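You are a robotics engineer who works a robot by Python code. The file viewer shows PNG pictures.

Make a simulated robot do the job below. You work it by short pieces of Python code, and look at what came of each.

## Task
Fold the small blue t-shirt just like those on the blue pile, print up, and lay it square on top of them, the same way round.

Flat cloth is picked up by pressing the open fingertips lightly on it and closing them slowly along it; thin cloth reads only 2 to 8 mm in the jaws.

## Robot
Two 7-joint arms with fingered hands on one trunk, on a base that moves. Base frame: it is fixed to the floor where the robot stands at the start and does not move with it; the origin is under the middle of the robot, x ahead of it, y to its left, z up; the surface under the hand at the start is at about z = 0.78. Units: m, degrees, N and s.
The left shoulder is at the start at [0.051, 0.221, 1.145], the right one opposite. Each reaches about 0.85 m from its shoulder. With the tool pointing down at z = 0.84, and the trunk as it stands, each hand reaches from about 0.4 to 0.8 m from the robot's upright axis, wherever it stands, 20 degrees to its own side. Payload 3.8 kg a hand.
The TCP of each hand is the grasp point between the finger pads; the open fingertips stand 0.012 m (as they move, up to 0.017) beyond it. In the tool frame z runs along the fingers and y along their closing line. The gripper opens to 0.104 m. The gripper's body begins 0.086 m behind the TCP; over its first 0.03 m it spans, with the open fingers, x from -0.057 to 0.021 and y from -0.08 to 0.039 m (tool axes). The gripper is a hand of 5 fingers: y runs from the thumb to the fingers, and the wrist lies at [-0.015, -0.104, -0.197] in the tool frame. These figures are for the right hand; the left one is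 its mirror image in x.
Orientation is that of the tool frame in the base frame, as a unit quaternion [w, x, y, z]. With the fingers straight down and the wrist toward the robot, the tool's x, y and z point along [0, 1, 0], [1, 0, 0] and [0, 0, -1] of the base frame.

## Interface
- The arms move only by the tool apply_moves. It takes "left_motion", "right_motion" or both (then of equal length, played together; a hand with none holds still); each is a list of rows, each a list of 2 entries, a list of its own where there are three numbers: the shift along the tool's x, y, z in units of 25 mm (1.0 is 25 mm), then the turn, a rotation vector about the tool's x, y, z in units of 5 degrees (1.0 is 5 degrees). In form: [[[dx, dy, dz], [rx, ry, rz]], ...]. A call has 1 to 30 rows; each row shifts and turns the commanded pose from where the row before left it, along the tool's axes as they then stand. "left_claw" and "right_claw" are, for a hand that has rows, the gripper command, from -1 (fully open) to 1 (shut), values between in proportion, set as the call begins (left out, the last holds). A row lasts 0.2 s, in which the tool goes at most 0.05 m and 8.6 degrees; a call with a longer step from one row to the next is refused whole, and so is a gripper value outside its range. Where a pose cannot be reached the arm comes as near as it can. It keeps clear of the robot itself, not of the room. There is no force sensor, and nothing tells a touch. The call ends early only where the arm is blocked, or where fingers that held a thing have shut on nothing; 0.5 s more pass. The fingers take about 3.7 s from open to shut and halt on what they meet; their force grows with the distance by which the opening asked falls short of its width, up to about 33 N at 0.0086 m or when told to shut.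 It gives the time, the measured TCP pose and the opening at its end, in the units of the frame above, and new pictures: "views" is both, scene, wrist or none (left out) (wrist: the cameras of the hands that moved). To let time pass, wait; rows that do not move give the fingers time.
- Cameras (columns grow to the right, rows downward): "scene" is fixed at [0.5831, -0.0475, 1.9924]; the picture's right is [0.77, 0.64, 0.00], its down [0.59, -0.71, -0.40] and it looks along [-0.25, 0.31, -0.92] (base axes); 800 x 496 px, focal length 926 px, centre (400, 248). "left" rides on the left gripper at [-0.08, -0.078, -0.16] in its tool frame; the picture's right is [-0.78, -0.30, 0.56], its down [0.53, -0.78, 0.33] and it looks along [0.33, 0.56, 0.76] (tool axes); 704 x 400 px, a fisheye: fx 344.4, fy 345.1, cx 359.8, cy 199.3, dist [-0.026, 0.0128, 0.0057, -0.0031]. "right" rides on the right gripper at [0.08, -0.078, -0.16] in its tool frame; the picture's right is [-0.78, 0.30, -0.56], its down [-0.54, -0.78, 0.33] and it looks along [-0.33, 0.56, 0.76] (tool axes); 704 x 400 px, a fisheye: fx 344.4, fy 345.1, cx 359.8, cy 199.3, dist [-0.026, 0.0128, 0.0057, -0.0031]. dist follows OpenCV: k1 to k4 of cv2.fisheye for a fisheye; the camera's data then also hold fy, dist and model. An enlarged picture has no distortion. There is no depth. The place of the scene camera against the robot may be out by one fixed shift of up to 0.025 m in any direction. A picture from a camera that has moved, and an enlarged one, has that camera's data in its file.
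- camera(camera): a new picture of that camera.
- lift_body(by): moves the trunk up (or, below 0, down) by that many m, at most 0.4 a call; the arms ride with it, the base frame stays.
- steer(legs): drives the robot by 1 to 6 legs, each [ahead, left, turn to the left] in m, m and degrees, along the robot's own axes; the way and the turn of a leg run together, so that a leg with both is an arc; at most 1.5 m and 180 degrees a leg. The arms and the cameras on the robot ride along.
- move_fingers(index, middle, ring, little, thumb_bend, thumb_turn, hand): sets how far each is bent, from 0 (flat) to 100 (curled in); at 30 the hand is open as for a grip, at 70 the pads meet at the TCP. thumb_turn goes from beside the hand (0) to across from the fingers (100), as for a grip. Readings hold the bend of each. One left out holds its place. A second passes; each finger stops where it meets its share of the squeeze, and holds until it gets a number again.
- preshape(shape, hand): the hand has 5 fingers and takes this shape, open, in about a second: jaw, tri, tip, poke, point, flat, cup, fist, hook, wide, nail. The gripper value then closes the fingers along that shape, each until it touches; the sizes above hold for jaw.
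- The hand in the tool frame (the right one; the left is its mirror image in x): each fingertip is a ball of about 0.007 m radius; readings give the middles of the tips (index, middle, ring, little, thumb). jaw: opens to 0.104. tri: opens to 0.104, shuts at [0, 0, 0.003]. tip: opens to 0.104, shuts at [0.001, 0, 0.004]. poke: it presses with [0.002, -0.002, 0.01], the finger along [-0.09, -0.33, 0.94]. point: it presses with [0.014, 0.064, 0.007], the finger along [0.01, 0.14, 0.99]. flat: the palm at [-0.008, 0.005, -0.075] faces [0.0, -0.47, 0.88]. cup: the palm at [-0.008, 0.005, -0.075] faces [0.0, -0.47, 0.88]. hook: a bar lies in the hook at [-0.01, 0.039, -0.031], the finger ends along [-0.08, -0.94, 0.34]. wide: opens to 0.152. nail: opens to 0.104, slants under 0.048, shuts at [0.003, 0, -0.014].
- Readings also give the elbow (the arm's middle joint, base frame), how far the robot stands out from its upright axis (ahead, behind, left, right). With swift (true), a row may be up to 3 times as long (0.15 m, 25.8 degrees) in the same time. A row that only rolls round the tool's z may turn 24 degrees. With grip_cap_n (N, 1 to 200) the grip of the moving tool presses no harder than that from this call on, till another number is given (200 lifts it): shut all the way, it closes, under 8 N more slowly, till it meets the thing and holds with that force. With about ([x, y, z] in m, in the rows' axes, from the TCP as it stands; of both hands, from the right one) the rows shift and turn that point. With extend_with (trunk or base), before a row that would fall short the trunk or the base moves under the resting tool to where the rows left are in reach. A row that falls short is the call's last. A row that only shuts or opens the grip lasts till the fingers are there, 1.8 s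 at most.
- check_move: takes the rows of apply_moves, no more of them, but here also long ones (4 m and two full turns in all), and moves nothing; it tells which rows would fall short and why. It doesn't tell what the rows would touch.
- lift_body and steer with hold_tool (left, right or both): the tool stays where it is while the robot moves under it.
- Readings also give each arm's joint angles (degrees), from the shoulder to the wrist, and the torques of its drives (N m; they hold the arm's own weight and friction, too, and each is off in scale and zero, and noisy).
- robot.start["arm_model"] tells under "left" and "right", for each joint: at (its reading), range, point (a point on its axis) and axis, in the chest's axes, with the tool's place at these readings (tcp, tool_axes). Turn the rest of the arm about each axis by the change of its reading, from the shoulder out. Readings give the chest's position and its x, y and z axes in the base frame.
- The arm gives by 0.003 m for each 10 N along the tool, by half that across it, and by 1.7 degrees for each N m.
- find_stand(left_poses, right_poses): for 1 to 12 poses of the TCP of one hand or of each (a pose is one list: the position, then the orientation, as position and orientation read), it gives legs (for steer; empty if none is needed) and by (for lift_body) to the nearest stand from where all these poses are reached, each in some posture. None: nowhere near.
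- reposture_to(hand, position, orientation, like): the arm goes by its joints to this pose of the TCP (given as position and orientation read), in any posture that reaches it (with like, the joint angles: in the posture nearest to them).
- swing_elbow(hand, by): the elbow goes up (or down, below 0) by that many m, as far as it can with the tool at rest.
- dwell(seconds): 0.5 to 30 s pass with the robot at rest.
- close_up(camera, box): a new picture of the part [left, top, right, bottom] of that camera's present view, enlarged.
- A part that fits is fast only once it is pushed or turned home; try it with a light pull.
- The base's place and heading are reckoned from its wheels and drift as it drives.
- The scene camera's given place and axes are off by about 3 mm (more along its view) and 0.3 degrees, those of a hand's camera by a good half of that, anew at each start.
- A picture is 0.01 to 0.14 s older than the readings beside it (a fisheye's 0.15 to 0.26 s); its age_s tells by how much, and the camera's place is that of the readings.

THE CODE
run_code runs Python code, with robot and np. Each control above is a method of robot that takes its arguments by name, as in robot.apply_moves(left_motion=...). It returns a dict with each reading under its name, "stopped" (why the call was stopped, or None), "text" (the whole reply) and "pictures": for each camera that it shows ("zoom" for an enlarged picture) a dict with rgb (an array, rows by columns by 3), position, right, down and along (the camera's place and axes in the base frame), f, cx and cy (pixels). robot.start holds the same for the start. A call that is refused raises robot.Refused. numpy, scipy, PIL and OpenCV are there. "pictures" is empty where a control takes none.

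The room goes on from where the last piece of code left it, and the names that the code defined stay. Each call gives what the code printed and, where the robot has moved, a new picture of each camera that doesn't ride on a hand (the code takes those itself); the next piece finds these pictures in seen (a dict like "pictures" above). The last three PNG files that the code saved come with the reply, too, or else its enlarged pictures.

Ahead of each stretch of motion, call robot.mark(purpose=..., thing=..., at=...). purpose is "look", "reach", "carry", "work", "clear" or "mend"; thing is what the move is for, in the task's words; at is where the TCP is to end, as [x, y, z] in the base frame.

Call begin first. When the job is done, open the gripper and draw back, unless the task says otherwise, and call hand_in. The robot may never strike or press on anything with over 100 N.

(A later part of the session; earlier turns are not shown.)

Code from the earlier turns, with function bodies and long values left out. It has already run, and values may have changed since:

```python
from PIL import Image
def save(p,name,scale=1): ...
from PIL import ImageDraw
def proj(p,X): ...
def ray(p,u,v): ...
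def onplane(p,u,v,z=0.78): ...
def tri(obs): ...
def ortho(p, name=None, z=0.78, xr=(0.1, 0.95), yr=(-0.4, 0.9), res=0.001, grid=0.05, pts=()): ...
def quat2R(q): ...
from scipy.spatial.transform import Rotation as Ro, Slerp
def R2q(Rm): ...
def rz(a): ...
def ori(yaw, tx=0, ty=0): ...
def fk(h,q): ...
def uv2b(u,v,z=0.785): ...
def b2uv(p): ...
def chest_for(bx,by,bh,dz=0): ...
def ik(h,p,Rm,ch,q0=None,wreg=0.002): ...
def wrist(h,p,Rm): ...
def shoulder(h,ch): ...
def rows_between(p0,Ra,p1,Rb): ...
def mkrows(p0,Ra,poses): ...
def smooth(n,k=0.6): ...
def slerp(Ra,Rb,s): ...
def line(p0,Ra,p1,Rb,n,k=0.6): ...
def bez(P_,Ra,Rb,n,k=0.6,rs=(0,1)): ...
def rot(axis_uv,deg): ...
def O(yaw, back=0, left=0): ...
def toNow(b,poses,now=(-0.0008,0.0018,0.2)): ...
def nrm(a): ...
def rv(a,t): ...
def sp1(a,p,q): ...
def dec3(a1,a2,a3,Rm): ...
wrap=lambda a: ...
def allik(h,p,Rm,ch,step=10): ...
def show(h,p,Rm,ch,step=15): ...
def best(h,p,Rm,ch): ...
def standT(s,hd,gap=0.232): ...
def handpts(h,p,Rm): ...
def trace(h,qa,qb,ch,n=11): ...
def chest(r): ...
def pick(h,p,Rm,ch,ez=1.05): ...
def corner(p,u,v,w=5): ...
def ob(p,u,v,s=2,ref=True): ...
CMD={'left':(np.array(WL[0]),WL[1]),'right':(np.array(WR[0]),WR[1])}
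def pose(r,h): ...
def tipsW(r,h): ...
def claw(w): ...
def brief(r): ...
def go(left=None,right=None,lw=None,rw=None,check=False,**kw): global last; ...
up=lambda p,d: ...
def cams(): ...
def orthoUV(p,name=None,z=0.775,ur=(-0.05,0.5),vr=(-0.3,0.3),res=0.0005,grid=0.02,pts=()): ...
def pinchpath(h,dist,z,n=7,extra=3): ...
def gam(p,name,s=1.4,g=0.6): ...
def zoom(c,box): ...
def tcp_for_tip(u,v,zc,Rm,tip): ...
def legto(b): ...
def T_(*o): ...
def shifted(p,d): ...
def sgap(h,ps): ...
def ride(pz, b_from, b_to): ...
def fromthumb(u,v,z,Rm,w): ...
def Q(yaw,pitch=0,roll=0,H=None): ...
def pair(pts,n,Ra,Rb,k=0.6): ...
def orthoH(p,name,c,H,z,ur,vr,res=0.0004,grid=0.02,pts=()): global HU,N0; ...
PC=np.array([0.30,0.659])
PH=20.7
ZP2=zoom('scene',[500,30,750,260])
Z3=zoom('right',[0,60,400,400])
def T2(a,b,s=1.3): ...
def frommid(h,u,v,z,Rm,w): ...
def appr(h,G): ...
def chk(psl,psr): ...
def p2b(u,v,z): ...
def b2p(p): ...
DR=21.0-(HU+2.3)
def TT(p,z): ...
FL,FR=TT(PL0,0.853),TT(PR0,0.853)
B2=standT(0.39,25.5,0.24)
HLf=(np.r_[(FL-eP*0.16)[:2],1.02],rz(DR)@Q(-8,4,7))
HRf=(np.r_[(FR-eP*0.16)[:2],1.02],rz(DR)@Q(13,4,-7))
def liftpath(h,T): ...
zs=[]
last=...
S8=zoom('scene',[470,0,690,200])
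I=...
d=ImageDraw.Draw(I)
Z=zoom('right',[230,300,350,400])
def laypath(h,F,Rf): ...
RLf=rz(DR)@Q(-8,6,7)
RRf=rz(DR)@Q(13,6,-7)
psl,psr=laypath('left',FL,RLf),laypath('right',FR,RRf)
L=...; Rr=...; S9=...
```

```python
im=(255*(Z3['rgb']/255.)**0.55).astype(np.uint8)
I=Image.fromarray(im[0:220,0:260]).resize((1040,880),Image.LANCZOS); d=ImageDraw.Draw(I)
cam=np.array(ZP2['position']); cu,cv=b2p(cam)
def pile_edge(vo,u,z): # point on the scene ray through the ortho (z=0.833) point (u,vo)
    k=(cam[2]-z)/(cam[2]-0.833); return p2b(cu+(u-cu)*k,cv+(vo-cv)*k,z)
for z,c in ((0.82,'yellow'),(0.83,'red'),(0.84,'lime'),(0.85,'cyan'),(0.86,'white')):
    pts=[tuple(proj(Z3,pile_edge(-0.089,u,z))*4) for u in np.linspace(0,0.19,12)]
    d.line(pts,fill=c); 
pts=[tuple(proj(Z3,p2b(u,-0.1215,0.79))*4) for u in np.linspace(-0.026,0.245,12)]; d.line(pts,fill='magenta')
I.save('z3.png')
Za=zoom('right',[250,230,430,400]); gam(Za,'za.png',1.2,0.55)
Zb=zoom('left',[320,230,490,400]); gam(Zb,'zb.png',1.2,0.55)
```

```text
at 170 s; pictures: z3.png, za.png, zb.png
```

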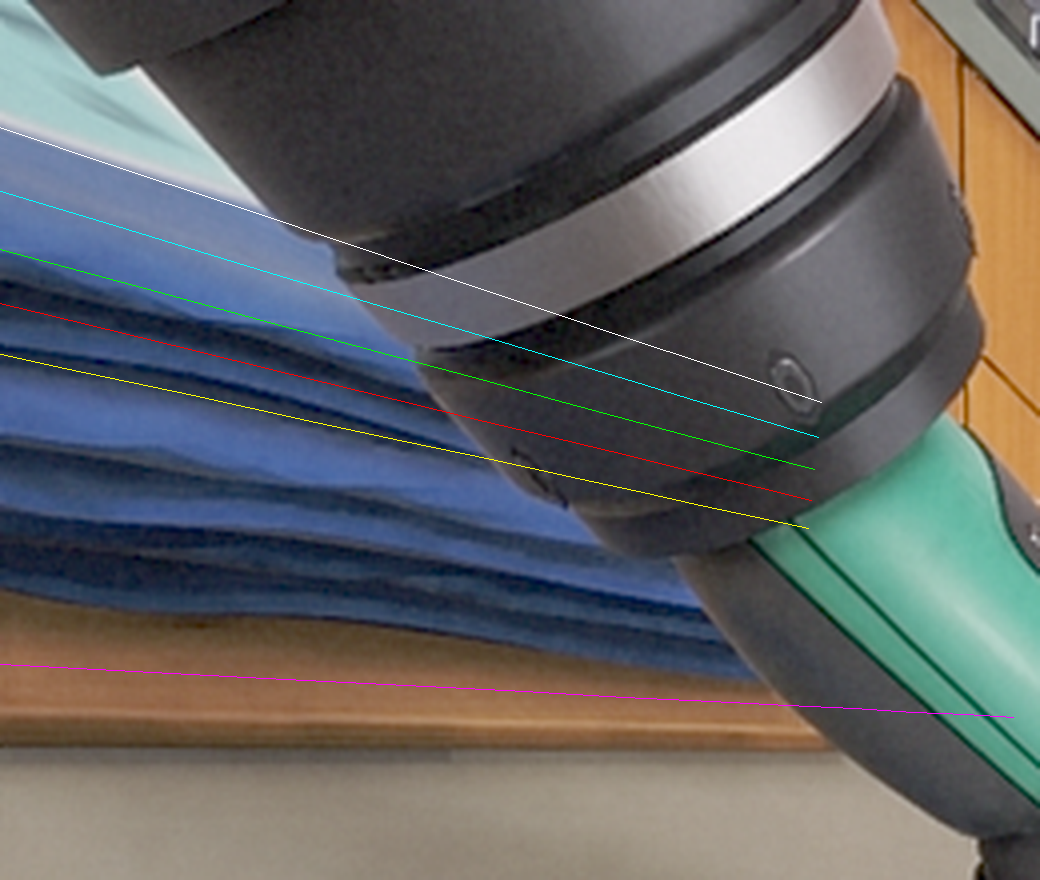

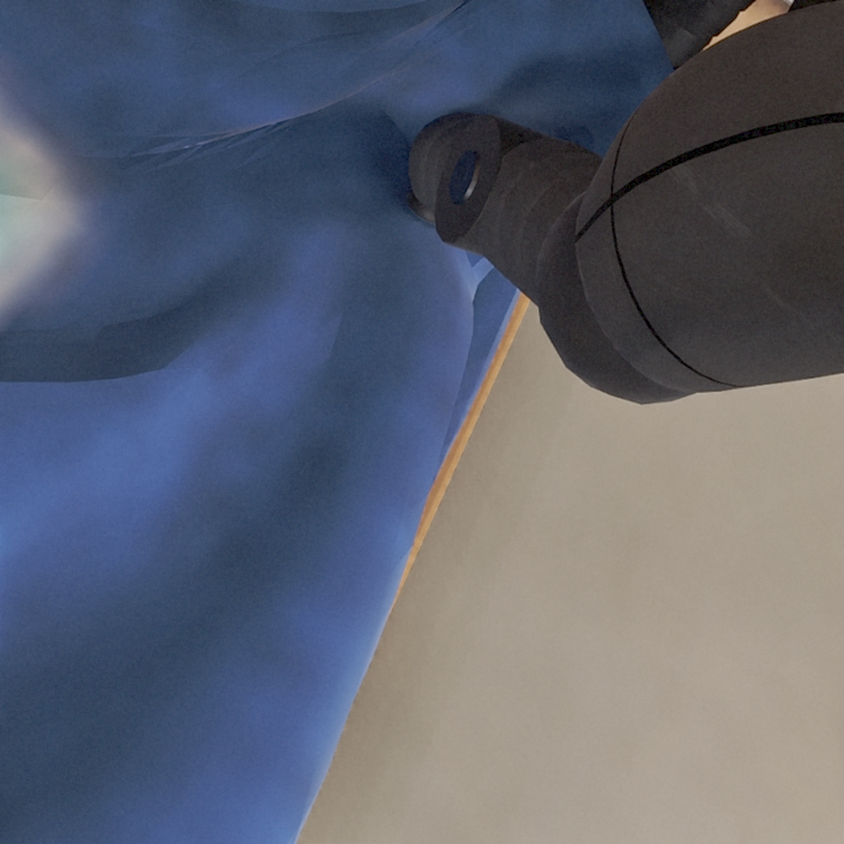

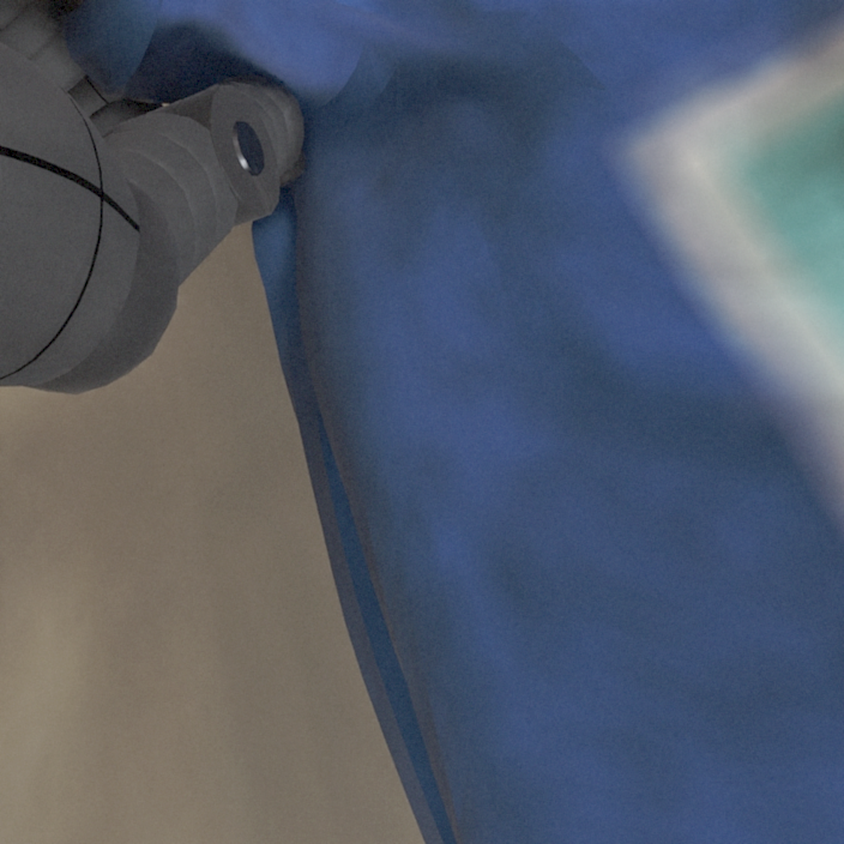

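```python
def sray(u,v,z0):  # pseudo observation from an ortho point
    X=p2b(u,v,z0); uv=proj(S9,X); return (S9,uv[0],uv[1])
for nm,s_,l_,r_ in (('printTL',(0.106,0.059),(697,400),(240,277)),('textL',(0.027,0.089),None,(22,385))):
    for lab,pic,q in (('L',L,l_),('R',Rr,r_)):
        if q is None: continue
        X,e=tri([sray(*s_,0.848),(pic,q[0]/1.5,q[1]/1.5)]); print(nm,lab,np.round(b2p(X),4),round(X[2],4),np.round(e,4))
print('cams',b2p(L['position']),L['position'][2],b2p(Rr['position']),Rr['position'][2])
ZLw=zoom('left',[330,80,704,400]); ZRw=zoom('right',[0,80,400,400])
a=orthoH(ZLw,'pl.png',PC,PH,0.862,(-0.04,0.22),(-0.14,0.14),0.0003,0.01)
b=orthoH(ZRw,'pr.png',PC,PH,0.862,(-0.04,0.22),(-0.14,0.14),0.0003,0.01)
```

```text
printTL L [0.1016 0.0426] 0.8679 [0.0034 0.0034]
printTL R [0.1016 0.0431] 0.8625 [0.0055 0.0055]
textL R [0.024  0.0071] 0.961 [0.0025 0.0025]
cams [0.03100275 0.04130799] 1.026 [ 0.02761692 -0.02989157] 1.0261
at 170 s; pictures: pl.png, pr.png
```

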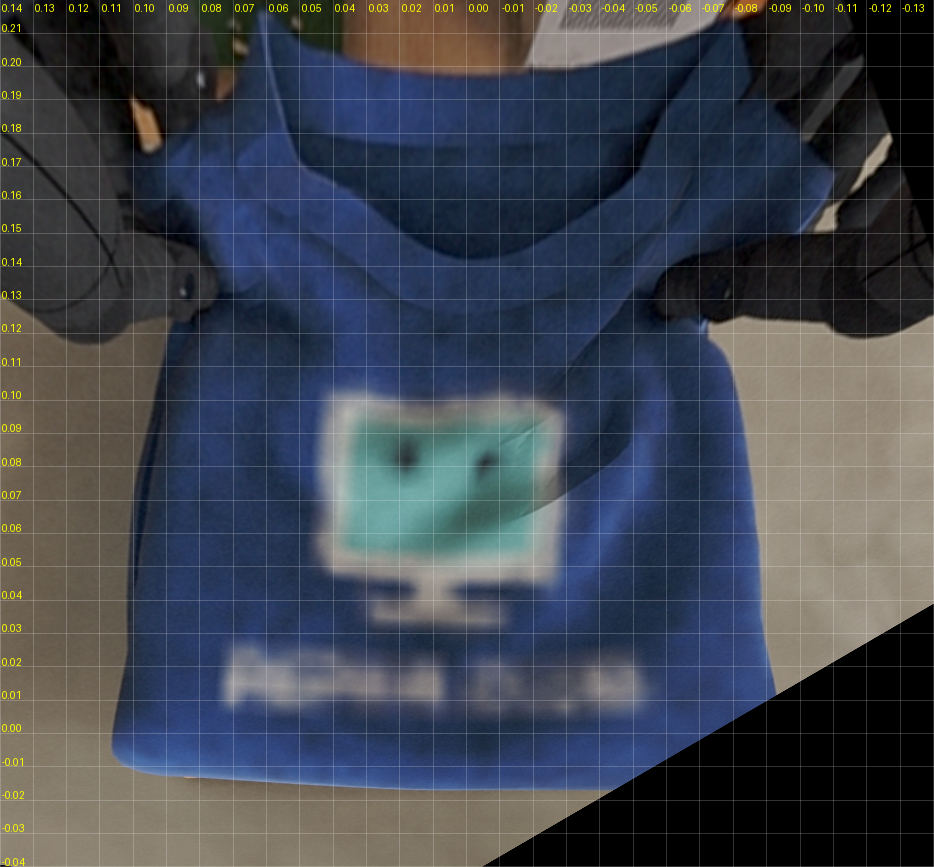

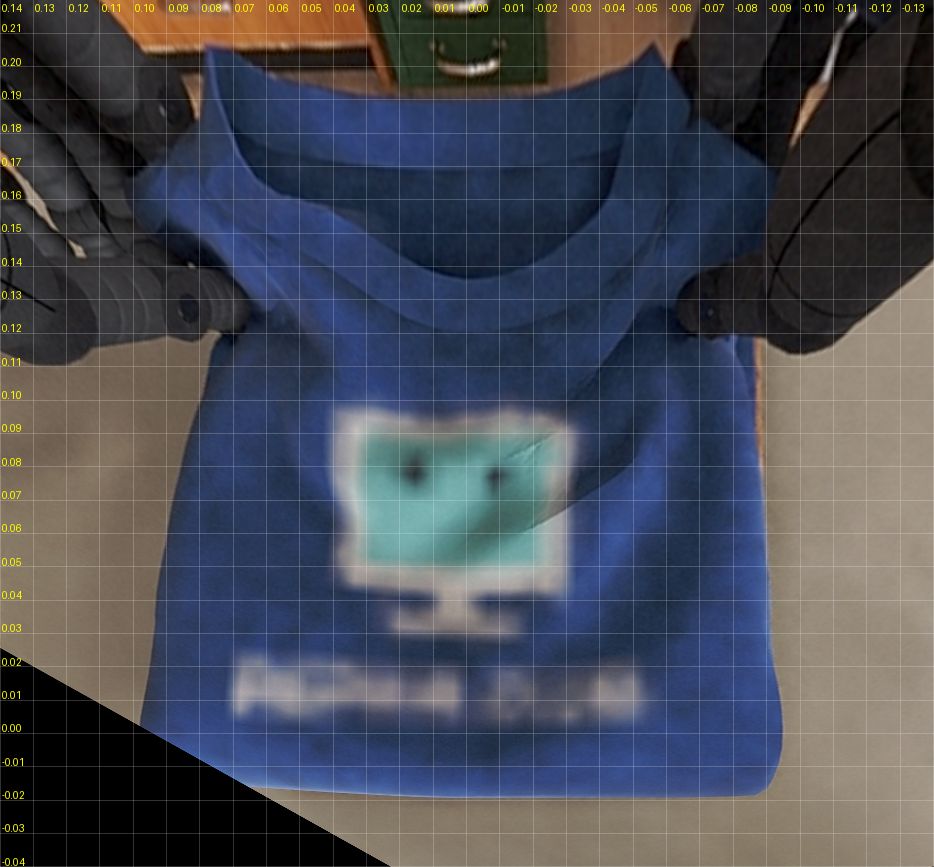

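```python
def adj(h,du):
    p,Ra=CMD[h]; u,v=b2p(p)
    return bez([p,p2b(u+0.001,v-0.004,0.892),p2b(u+du*0.6,v-0.030,0.888),p2b(u+du,v-0.008,0.869)],Ra,rz(1)@Ra,8,0.4)
psl,psr=adj('left',0.006),adj('right',0.009)
print([np.round(b2p(p)[1],4) for p,_ in psl])
if chk(psl,psr):
    go(left=psl,right=psr)
    S9=zoom('scene',[500,0,760,240]); orthoH(S9,'p.png',PC,PH,0.848,(-0.05,0.26),(-0.15,0.15),0.0003)
    ZLw=zoom('left',[330,80,704,400]); ZRw=zoom('right',[0,80,400,400])
    a=orthoH(ZLw,'pl.png',PC,PH,0.866,(-0.04,0.22),(-0.14,0.14),0.0003,0.01)
    b=orthoH(ZRw,'pr.png',PC,PH,0.866,(-0.04,0.22),(-0.14,0.14),0.0003,0.01)
```

```text
[np.float64(0.0839), np.float64(0.0822), np.float64(0.079), np.float64(0.0736), np.float64(0.068), np.float64(0.0701), np.float64(0.0737), np.float64(0.0767)]
every row is in reach
t 172.3 stopped None
left [0.4045 0.7803 0.869 ] uv [0.2908 0.4812] dev mm [ 0.  -0.2  0. ] deg [-0.1 -0.1  0. ] w 0.0 bend [60.0, 73.0, 71.0, 71.0, 74.0, 100.0]
    q [75.2, 36.7, -69.7, 75.2, 58.6, -48.7, 28.0] tq [13.74, 1.31, 7.69, 1.09, -0.42, 0.55, -0.21]
    tips z [0.8658 0.8672 0.8661 0.8766 0.8697] tips tool [-0.0067, 0.0165, 0.0058] [0.0124, -0.0013, 0.0001] [-0.004, -0.0004, -0.0003]
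right [0.4607 0.6348 0.8692] uv [0.3131 0.3268] dev mm [-0.7  0.   0.2] deg [-0. -0.  0.] w 0.0003 bend [63.0, 70.0, 71.0, 71.0, 70.0, 100.0]
    q [76.9, 21.2, -73.7, 74.1, 40.9, -57.5, 52.9] tq [17.77, -2.13, 7.26, 2.61, -0.52, 0.55, -0.05]
    tips z [0.8656 0.8649 0.8668 0.8761 0.8673] tips tool [0.007, 0.0126, 0.0058] [-0.012, 0.0082, 0.0038] [0.0023, -0.0056, 0.0016]
["left joints allow a turn about the tool's z of: [60.0, -100.0]", "right joints allow a turn about the tool's z of: [70.0, -70.0]"]
at 173 s; pictures: scene, p.png, pl.png, pr.png
```

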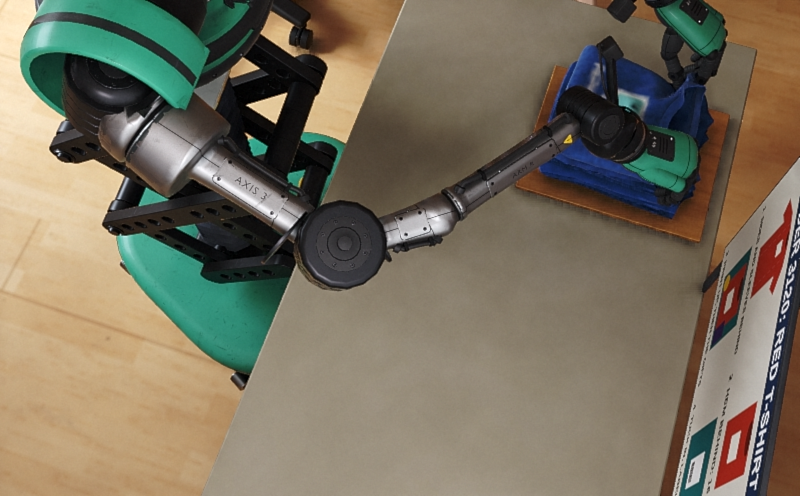

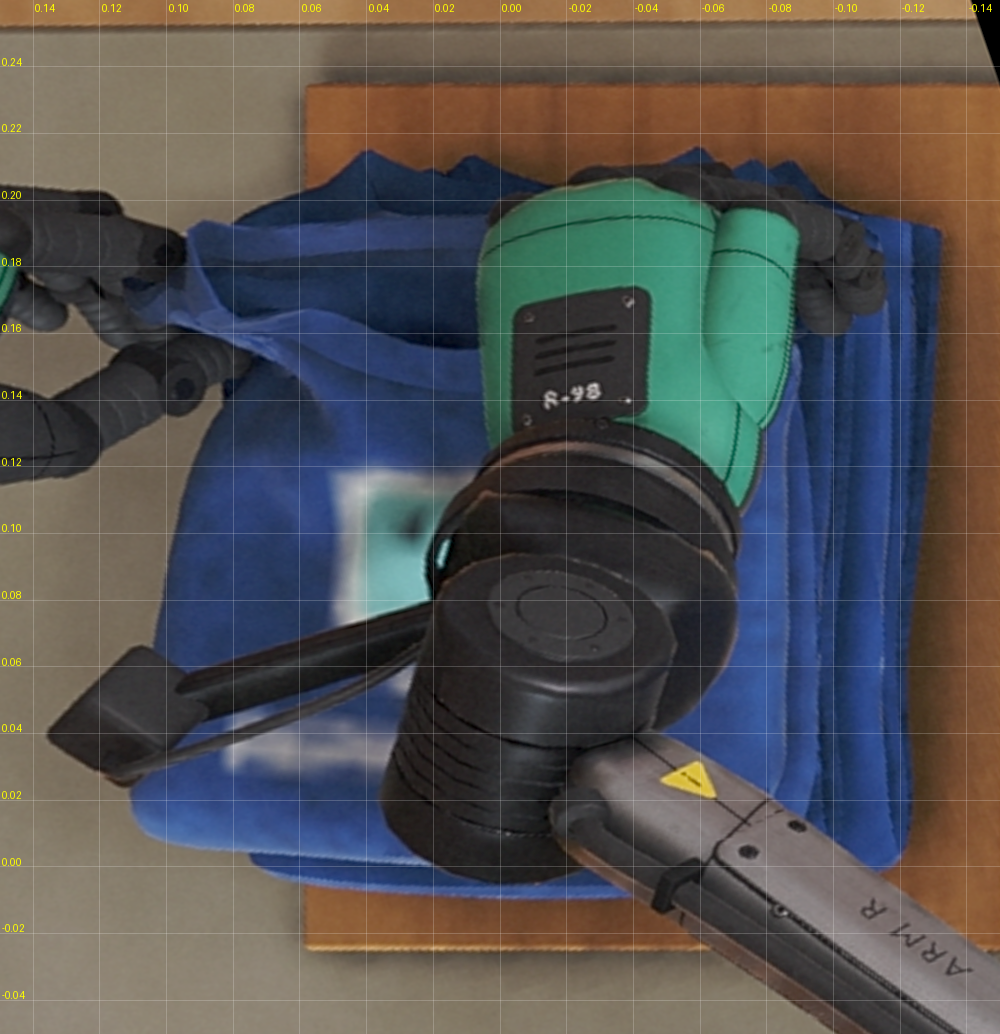

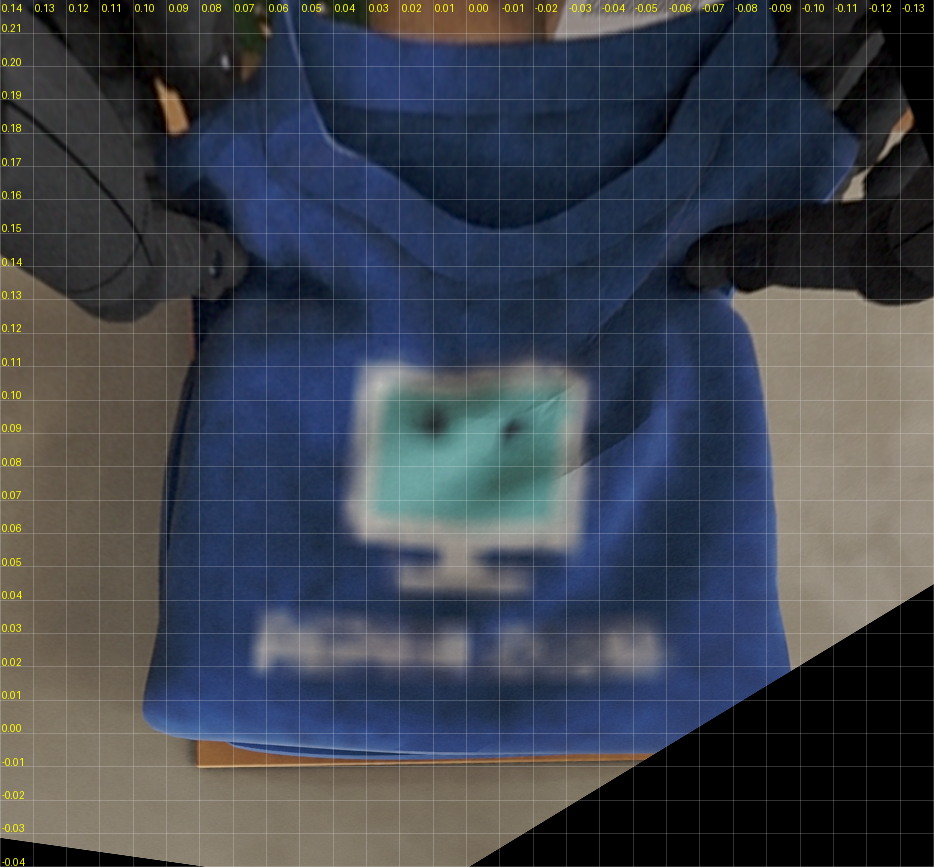

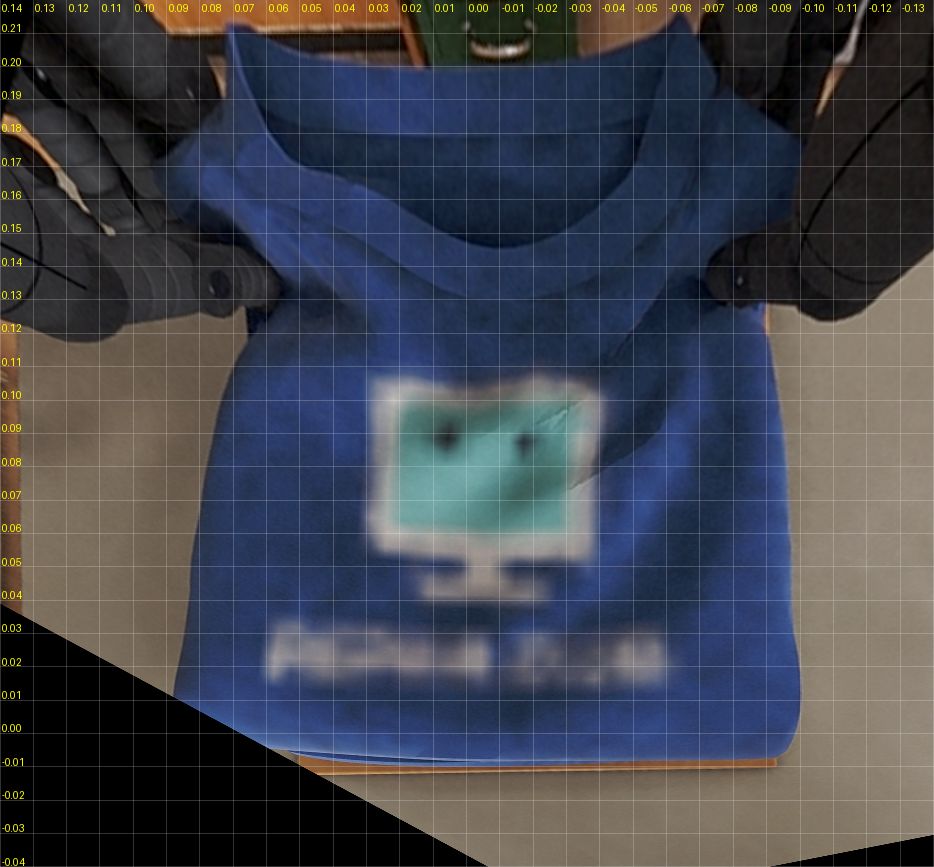

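```python
uL,vL=b2p(CMD['left'][0]); uR,vR=b2p(CMD['right'][0])
RLo=rz(DR+1)@Q(-6,-1,5); RRo=rz(DR+1)@Q(11,-1,-5)
DL=(p2b(uL,vL-0.004,0.865),RLo); DRr=(p2b(uR-0.001,vR-0.005,0.865),RRo)
go(left=line(*CMD['left'],*DL,3),right=line(*CMD['right'],*DRr,3))
robot.mark(purpose='clear',thing='folded blue t-shirt on the pile',at=list(map(float,p2b(uL+0.02,vL,0.90))))
psl=[(p2b(uL+0.018*min(1,i/8),vL-0.004,0.8645),RLo) for i in range(1,10)]
psr=[(p2b(uR-0.001+0.018*min(1,i/8),vR-0.005,0.8645),RRo) for i in range(1,10)]
go(left=psl,right=psr,lw=0.042,rw=0.042)
S9=zoom('scene',[500,0,760,240]); gam(S9,'s.png',1.3,0.65)
L,Rr=cams(); Image.fromarray(np.vstack([(255*(p['rgb']/255.)**0.6).astype(np.uint8) for p in (L,Rr)])).resize((1056,1200),Image.LANCZOS).save('b.png')
```

```text
t 174.1 stopped None
left [0.4056 0.7779 0.8681] uv [0.2913 0.4786] dev mm [-0.3  1.1  3.1] deg [-0.1 -0.5 -0.1] w 0.0 bend [60.0, 73.0, 71.0, 71.0, 74.0, 100.0]
    q [78.4, 31.8, -70.7, 69.1, 60.6, -56.4, 26.8] tq [12.69, 0.36, 5.73, 1.8, -0.08, 0.11, -0.11]
    tips z [0.8628 0.8669 0.8658 0.8768 0.8688] tips tool [-0.0067, 0.0165, 0.0058] [0.0124, -0.0013, 0.0001] [-0.004, -0.0004, -0.0003]
right [0.4612 0.6314 0.8674] uv [0.3128 0.3234] dev mm [-1.   1.7  2.4] deg [ 0.1 -0.2  0.3] w 0.0003 bend [63.0, 70.0, 71.0, 71.0, 70.0, 100.0]
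    q [79.2, 17.3, -73.2, 67.3, 46.7, -63.2, 48.1] tq [16.17, -1.06, 6.12, 1.96, -0.42, -0.24, -0.09]
    tips z [0.8621 0.8625 0.8657 0.8753 0.8661] tips tool [0.007, 0.0126, 0.0058] [-0.012, 0.0082, 0.0038] [0.0023, -0.0056, 0.0016]
["left joints allow a turn about the tool's z of: [50.0, -80.0]", "right joints allow a turn about the tool's z of: [60.0, -70.0]"]
t 176.4 stopped None
left [0.4224 0.7834 0.8652] uv [0.3089 0.4802] dev mm [-0.3  0.3  0.7] deg [-0.1 -0.3 -0.1] w 0.0428 bend [54.0, 54.0, 54.0, 54.0, 53.0, 100.0]
    q [79.3, 27.9, -70.3, 62.0, 61.7, -55.6, 23.1] tq [15.42, 0.88, 7.15, 1.98, -0.32, 0.8, -0.06]
    tips z [0.8614 0.8602 0.8618 0.8732 0.8627] tips tool [-0.0066, 0.0285, 0.004] [0.0108, 0.0285, 0.0037] [0.0005, -0.0288, 0.0029]
right [0.4788 0.6368 0.8651] uv [0.3311 0.3247] dev mm [-0.3  0.7  0.6] deg [-0.  -0.3  0.3] w 0.0192 bend [64.0, 64.0, 66.0, 66.0, 64.0, 100.0]
    q [80.0, 14.3, -72.5, 60.5, 47.9, -61.2, 44.4] tq [19.05, -1.59, 6.04, 2.77, -0.32, 0.53, -0.08]
    tips z [0.8629 0.8606 0.863  0.8733 0.8638] tips tool [0.006, 0.0169, 0.0025] [-0.0106, 0.0155, 0.0034] [0.0, -0.0121, 0.0015]
["left joints allow a turn about the tool's z of: [40.0, -70.0]", "right joints allow a turn about the tool's z of: [50.0, -60.0]"]
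at 177 s; pictures: scene, s.png, b.png
```

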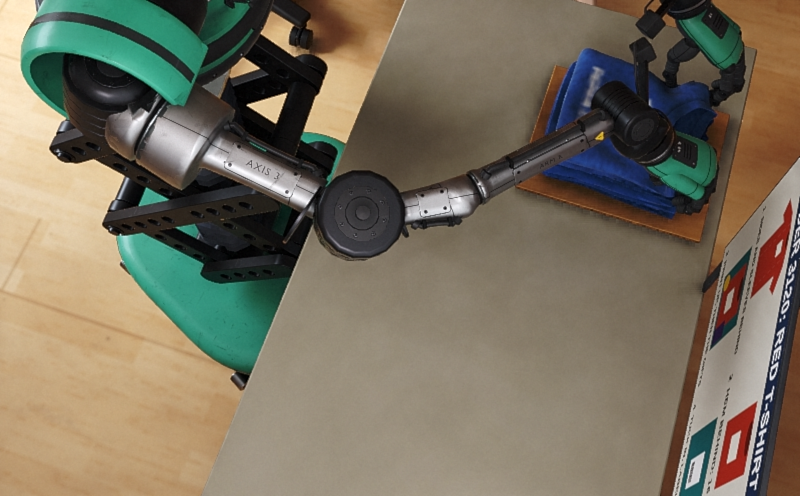

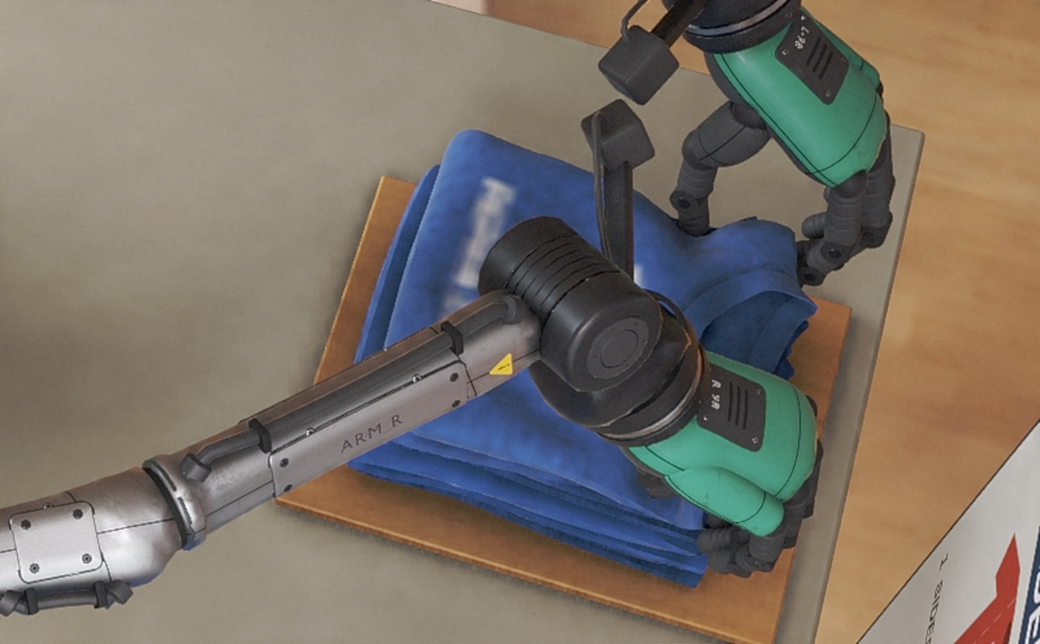

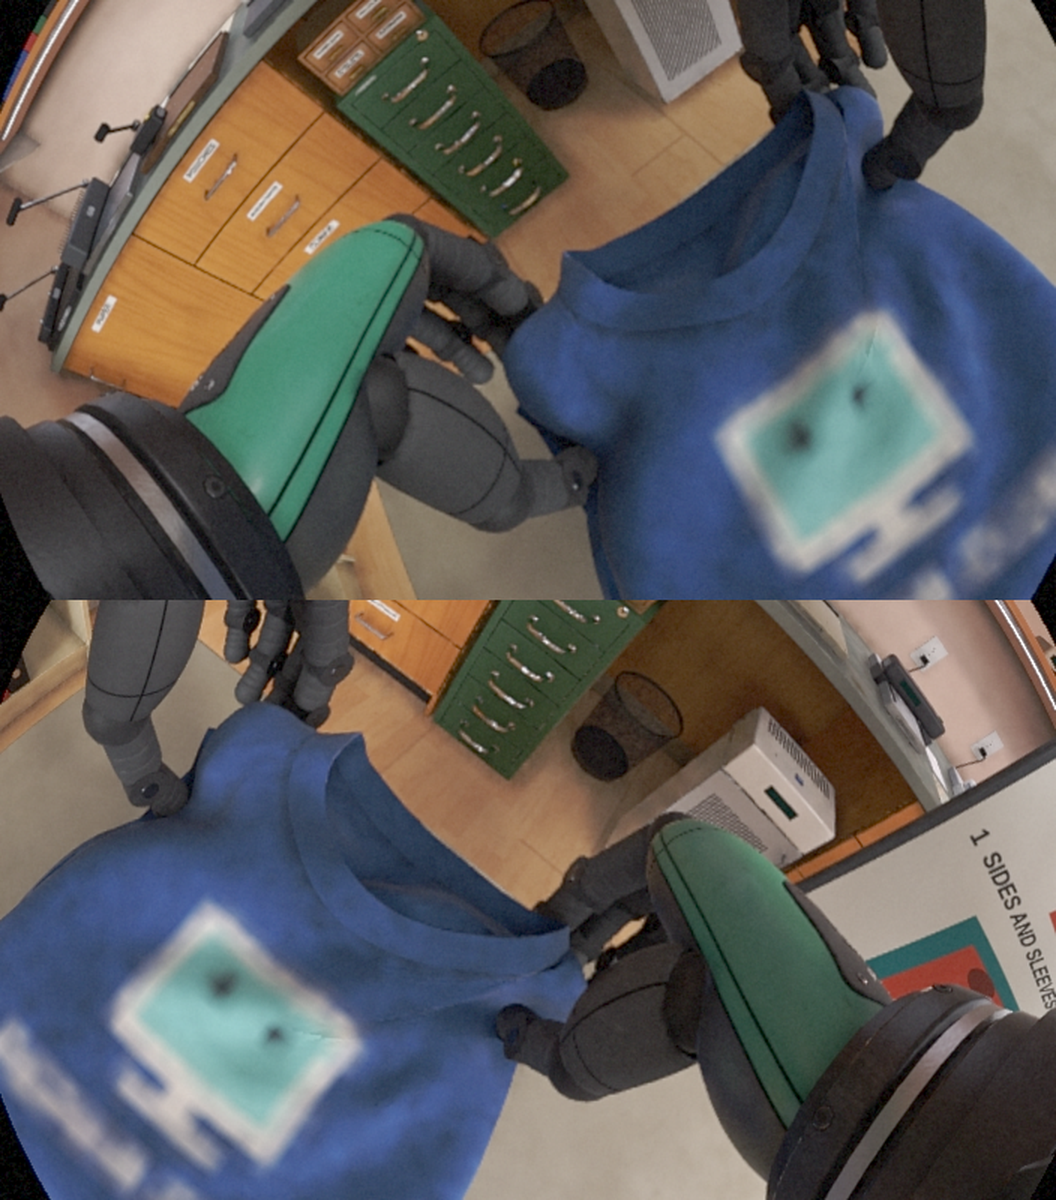

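```python
orthoH(S9,'p.png',PC,PH,0.848,(-0.05,0.26),(-0.15,0.15),0.0003)
ZLw=zoom('left',[330,80,704,400]); ZRw=zoom('right',[0,80,400,400])
a=orthoH(ZLw,'pl.png',PC,PH,0.866,(-0.04,0.24),(-0.14,0.14),0.0003,0.01)
b=orthoH(ZRw,'pr.png',PC,PH,0.866,(-0.04,0.24),(-0.14,0.14),0.0003,0.01)
```

```text
at 177 s; pictures: p.png, pl.png, pr.png
```

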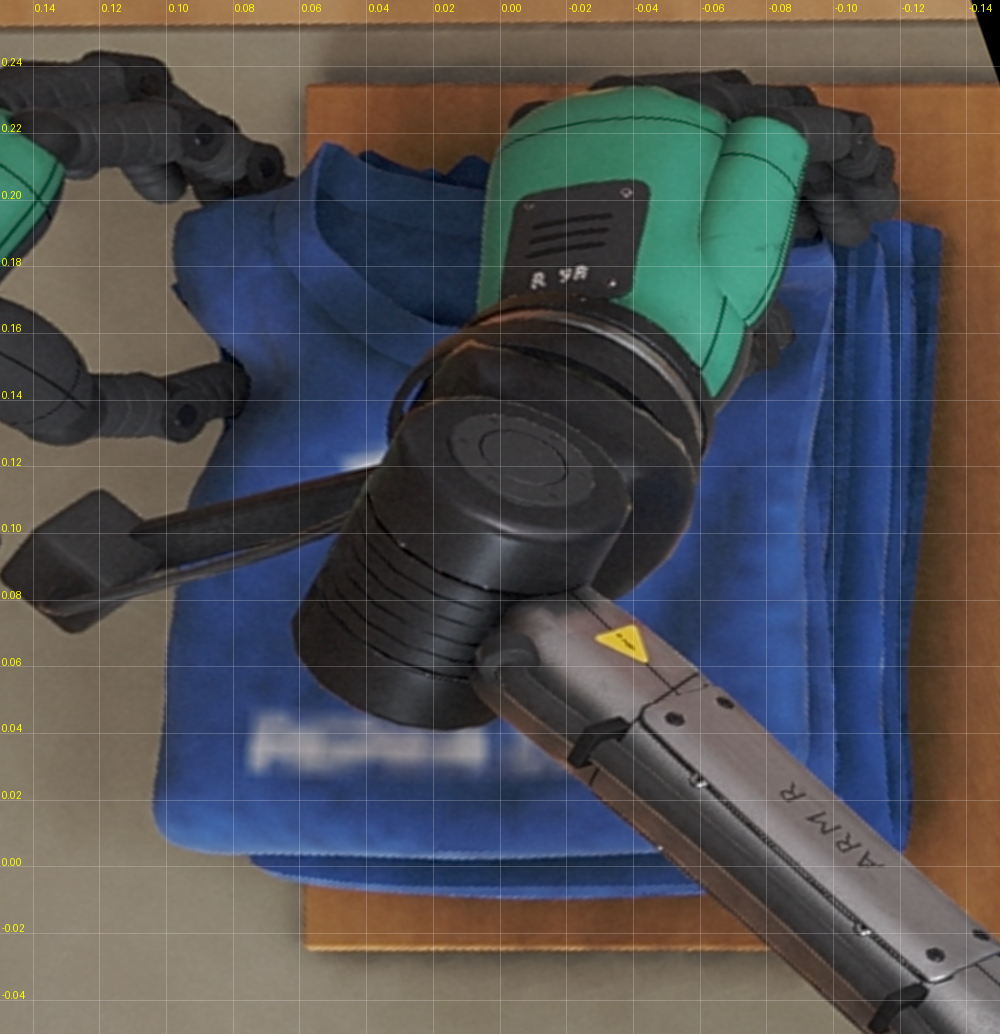

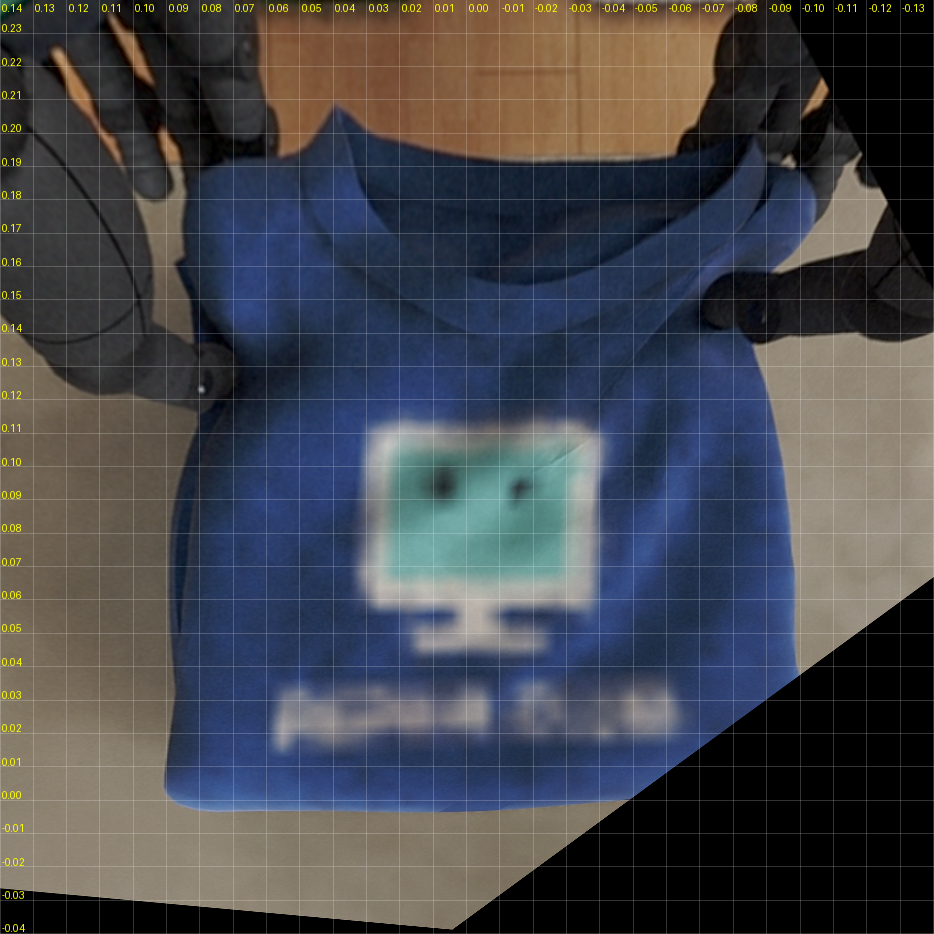

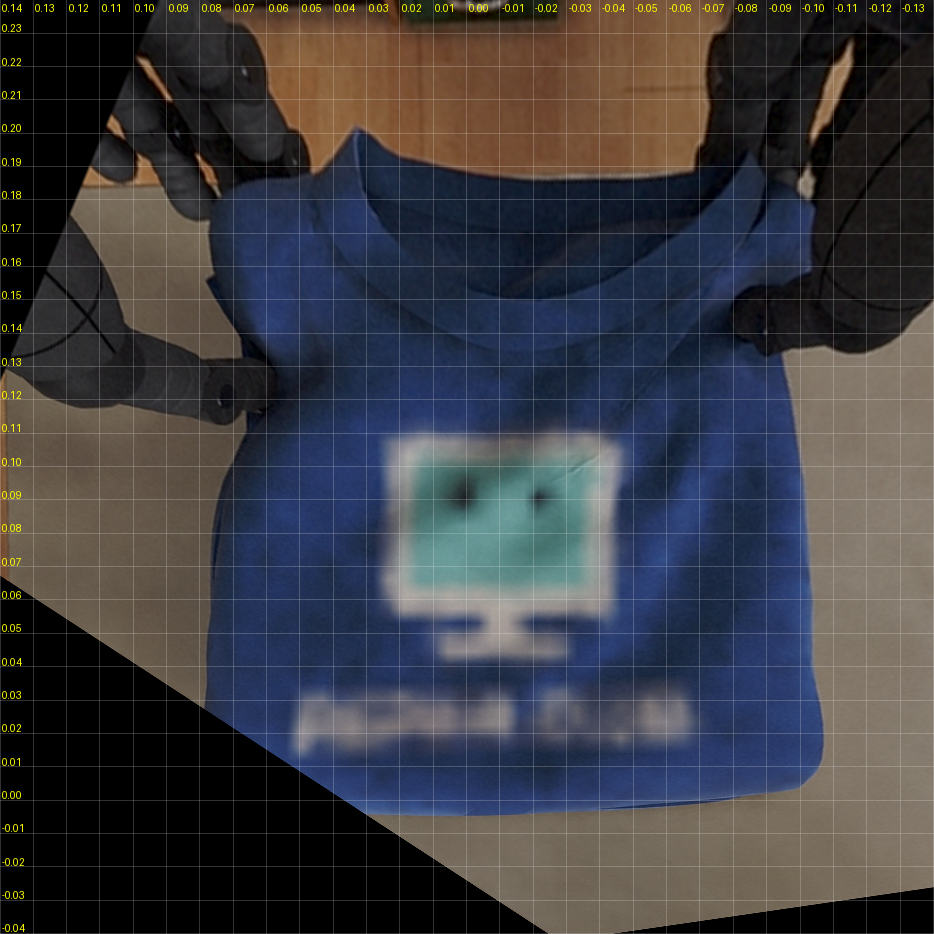

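```python
def off(h,dv):
    p,Ra=CMD[h]; u,v=b2p(p); z=p[2]
    W=[(0.004,0,0.003),(0.008,0,0.006),(0.012,0,0.010),(0.014,0.1,0.018),(0.014,0.3,0.030),(0.012,0.6,0.045),(0.009,0.9,0.057),(0.008,1,0.062)]
    return [(p2b(u+a,v+dv*b,z+c),slerp(Ra,Ra@Ro.from_rotvec(np.radians([-4,0,0])).as_matrix(),max(0,(i-2)/5))) for i,(a,b,c) in enumerate(W)]
psl,psr=off('left',0.008),off('right',-0.002)
print(sgap('right',psr))
if chk(psl,psr):
    go(left=psl,right=psr,lw=0.042,rw=0.040)
    S9=zoom('scene',[500,0,760,240]); gam(S9,'s.png',1.3,0.65)
    ZLw=zoom('left',[300,120,640,400]); ZRw=zoom('right',[70,120,410,400]); gam(ZLw,'zl.png',1.3,0.55); gam(ZRw,'zr.png',1.3,0.55)
```

```text
0.0171
every row is in reach
t 179.5 stopped None
left [0.4272 0.7927 0.9276] uv [0.3157 0.4882] dev mm [-0.2 -0.7  1.1] deg [-0.3  0.  -0.1] w 0.0428 bend [54.0, 54.0, 54.0, 54.0, 53.0, 100.0]
    q [84.0, 30.8, -69.7, 66.0, 63.1, -57.5, 24.4] tq [16.02, 0.19, 7.59, 1.19, -0.32, 0.8, -0.11]
    tips z [0.9257 0.9243 0.9259 0.9373 0.9232] tips tool [-0.0066, 0.0285, 0.004] [0.0108, 0.0285, 0.0037] [0.0005, -0.0288, 0.0029]
right [0.4872 0.6373 0.9273] uv [0.3394 0.3233] dev mm [-0.1  0.2  0.8] deg [0.1 0.2 0.1] w 0.0391 bend [55.0, 55.0, 55.0, 54.0, 55.0, 100.0]
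    q [84.7, 16.7, -71.6, 65.1, 48.5, -64.2, 46.0] tq [19.39, -1.06, 7.33, 2.23, -0.55, 0.5, 0.02]
    tips z [0.9254 0.9233 0.9263 0.9369 0.9229] tips tool [0.0064, 0.0267, 0.0038] [-0.0108, 0.0265, 0.0044] [0.0006, -0.0282, 0.0031]
["left joints allow a turn about the tool's z of: [50.0, -80.0]", "right joints allow a turn about the tool's z of: [60.0, -60.0]"]
at 179 s; pictures: scene, s.png, zl.png, zr.png
```

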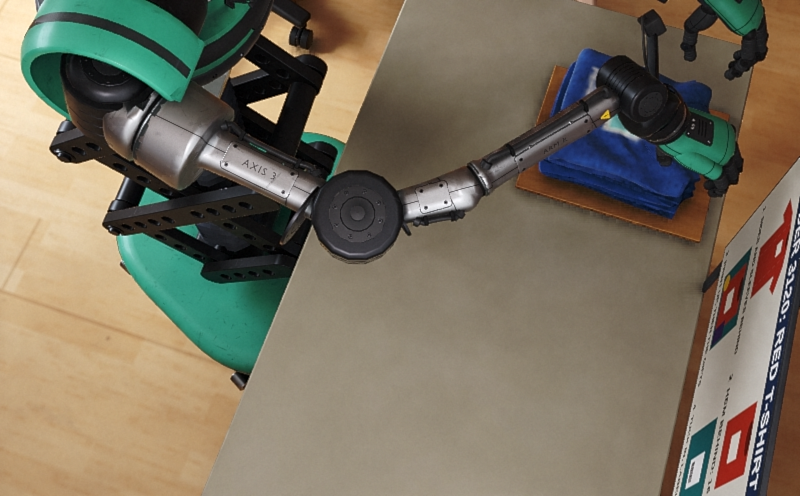

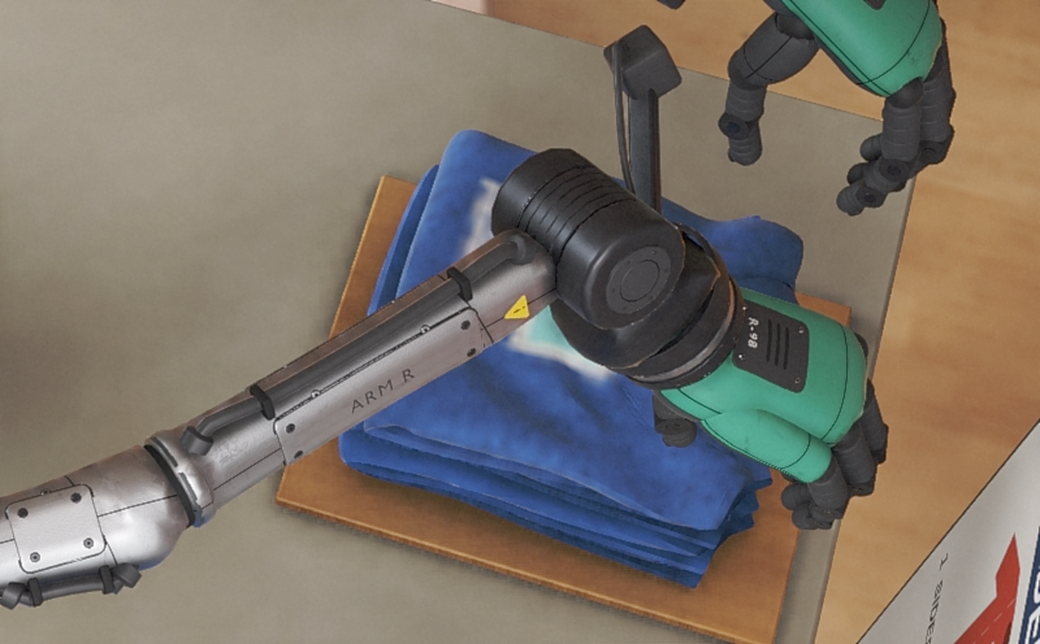

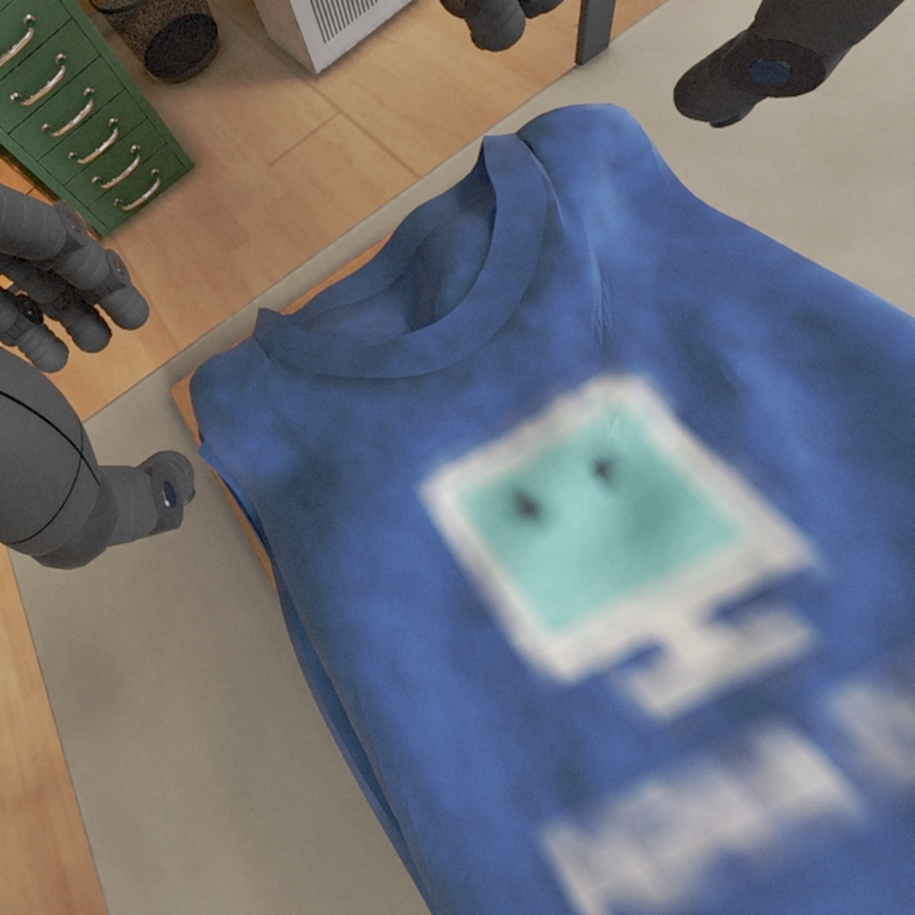

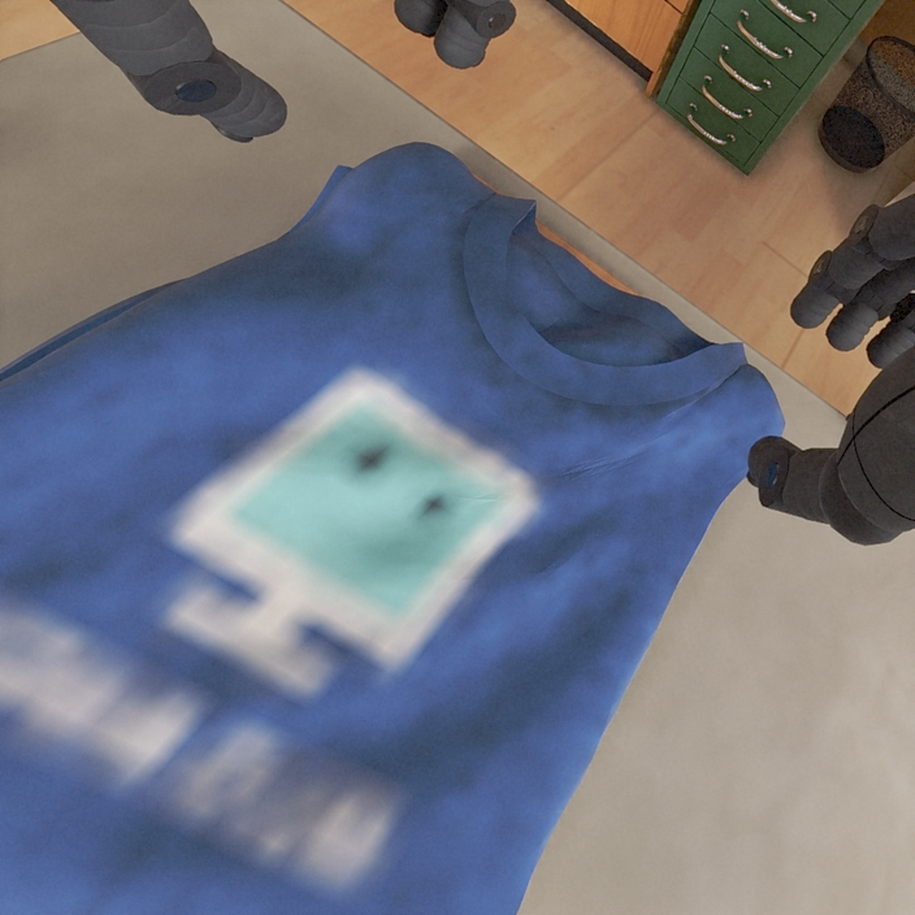

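```python
def T3(a,b,s=1.3):
    X,e=tri([(ZLw,a[0]/s,a[1]/s),(ZRw,b[0]/s,b[1]/s)]); return np.round(b2p(X),4),round(X[2],4),round(e[0]*1000,1)
for nm,a,b in (('neckL',(259,308),(535,200)),('neckR',(485,136),(743,343)),('printTL',(420,487),(358,368)),('printTR',(630,375),(540,497)),('eyeL',(527,505),(371,460)),('printBL',(560,682),(172,535)),('hemL',(199,448),(338,166)),('collarL',(253,337),(497,194)),('collarR',(516,133),(745,363))):
    print(nm,T3(a,b))
S10=zoom('scene',[630,130,730,230]); gam(S10,'s.png',1.3,0.55)
Z1=zoom('left',[330,220,430,320]); gam(Z1,'z1.png',1.2,0.5)
Z2=zoom('right',[170,120,290,220]); gam(Z2,'z2.png',1.2,0.5)
```

```text
neckL (array([0.2186, 0.0402]), np.float64(0.826), 2.5)
neckR (array([ 0.2148, -0.0778]), np.float64(0.8446), 2.0)
printTL (array([0.1152, 0.0286]), np.float64(0.8455), 1.8)
printTR (array([ 0.1134, -0.0468]), np.float64(0.8425), 1.1)
eyeL (array([0.0957, 0.0044]), np.float64(0.8417), 1.8)
printBL (array([0.0545, 0.0294]), np.float64(0.8354), 1.0)
hemL (array([0.1727, 0.0957]), np.float64(0.8358), 3.0)
collarL (array([0.2032, 0.0493]), np.float64(0.8363), 1.9)
collarR (array([ 0.2029, -0.0823]), np.float64(0.8527), 2.3)
at 179 s; pictures: s.png, z1.png, z2.png
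```

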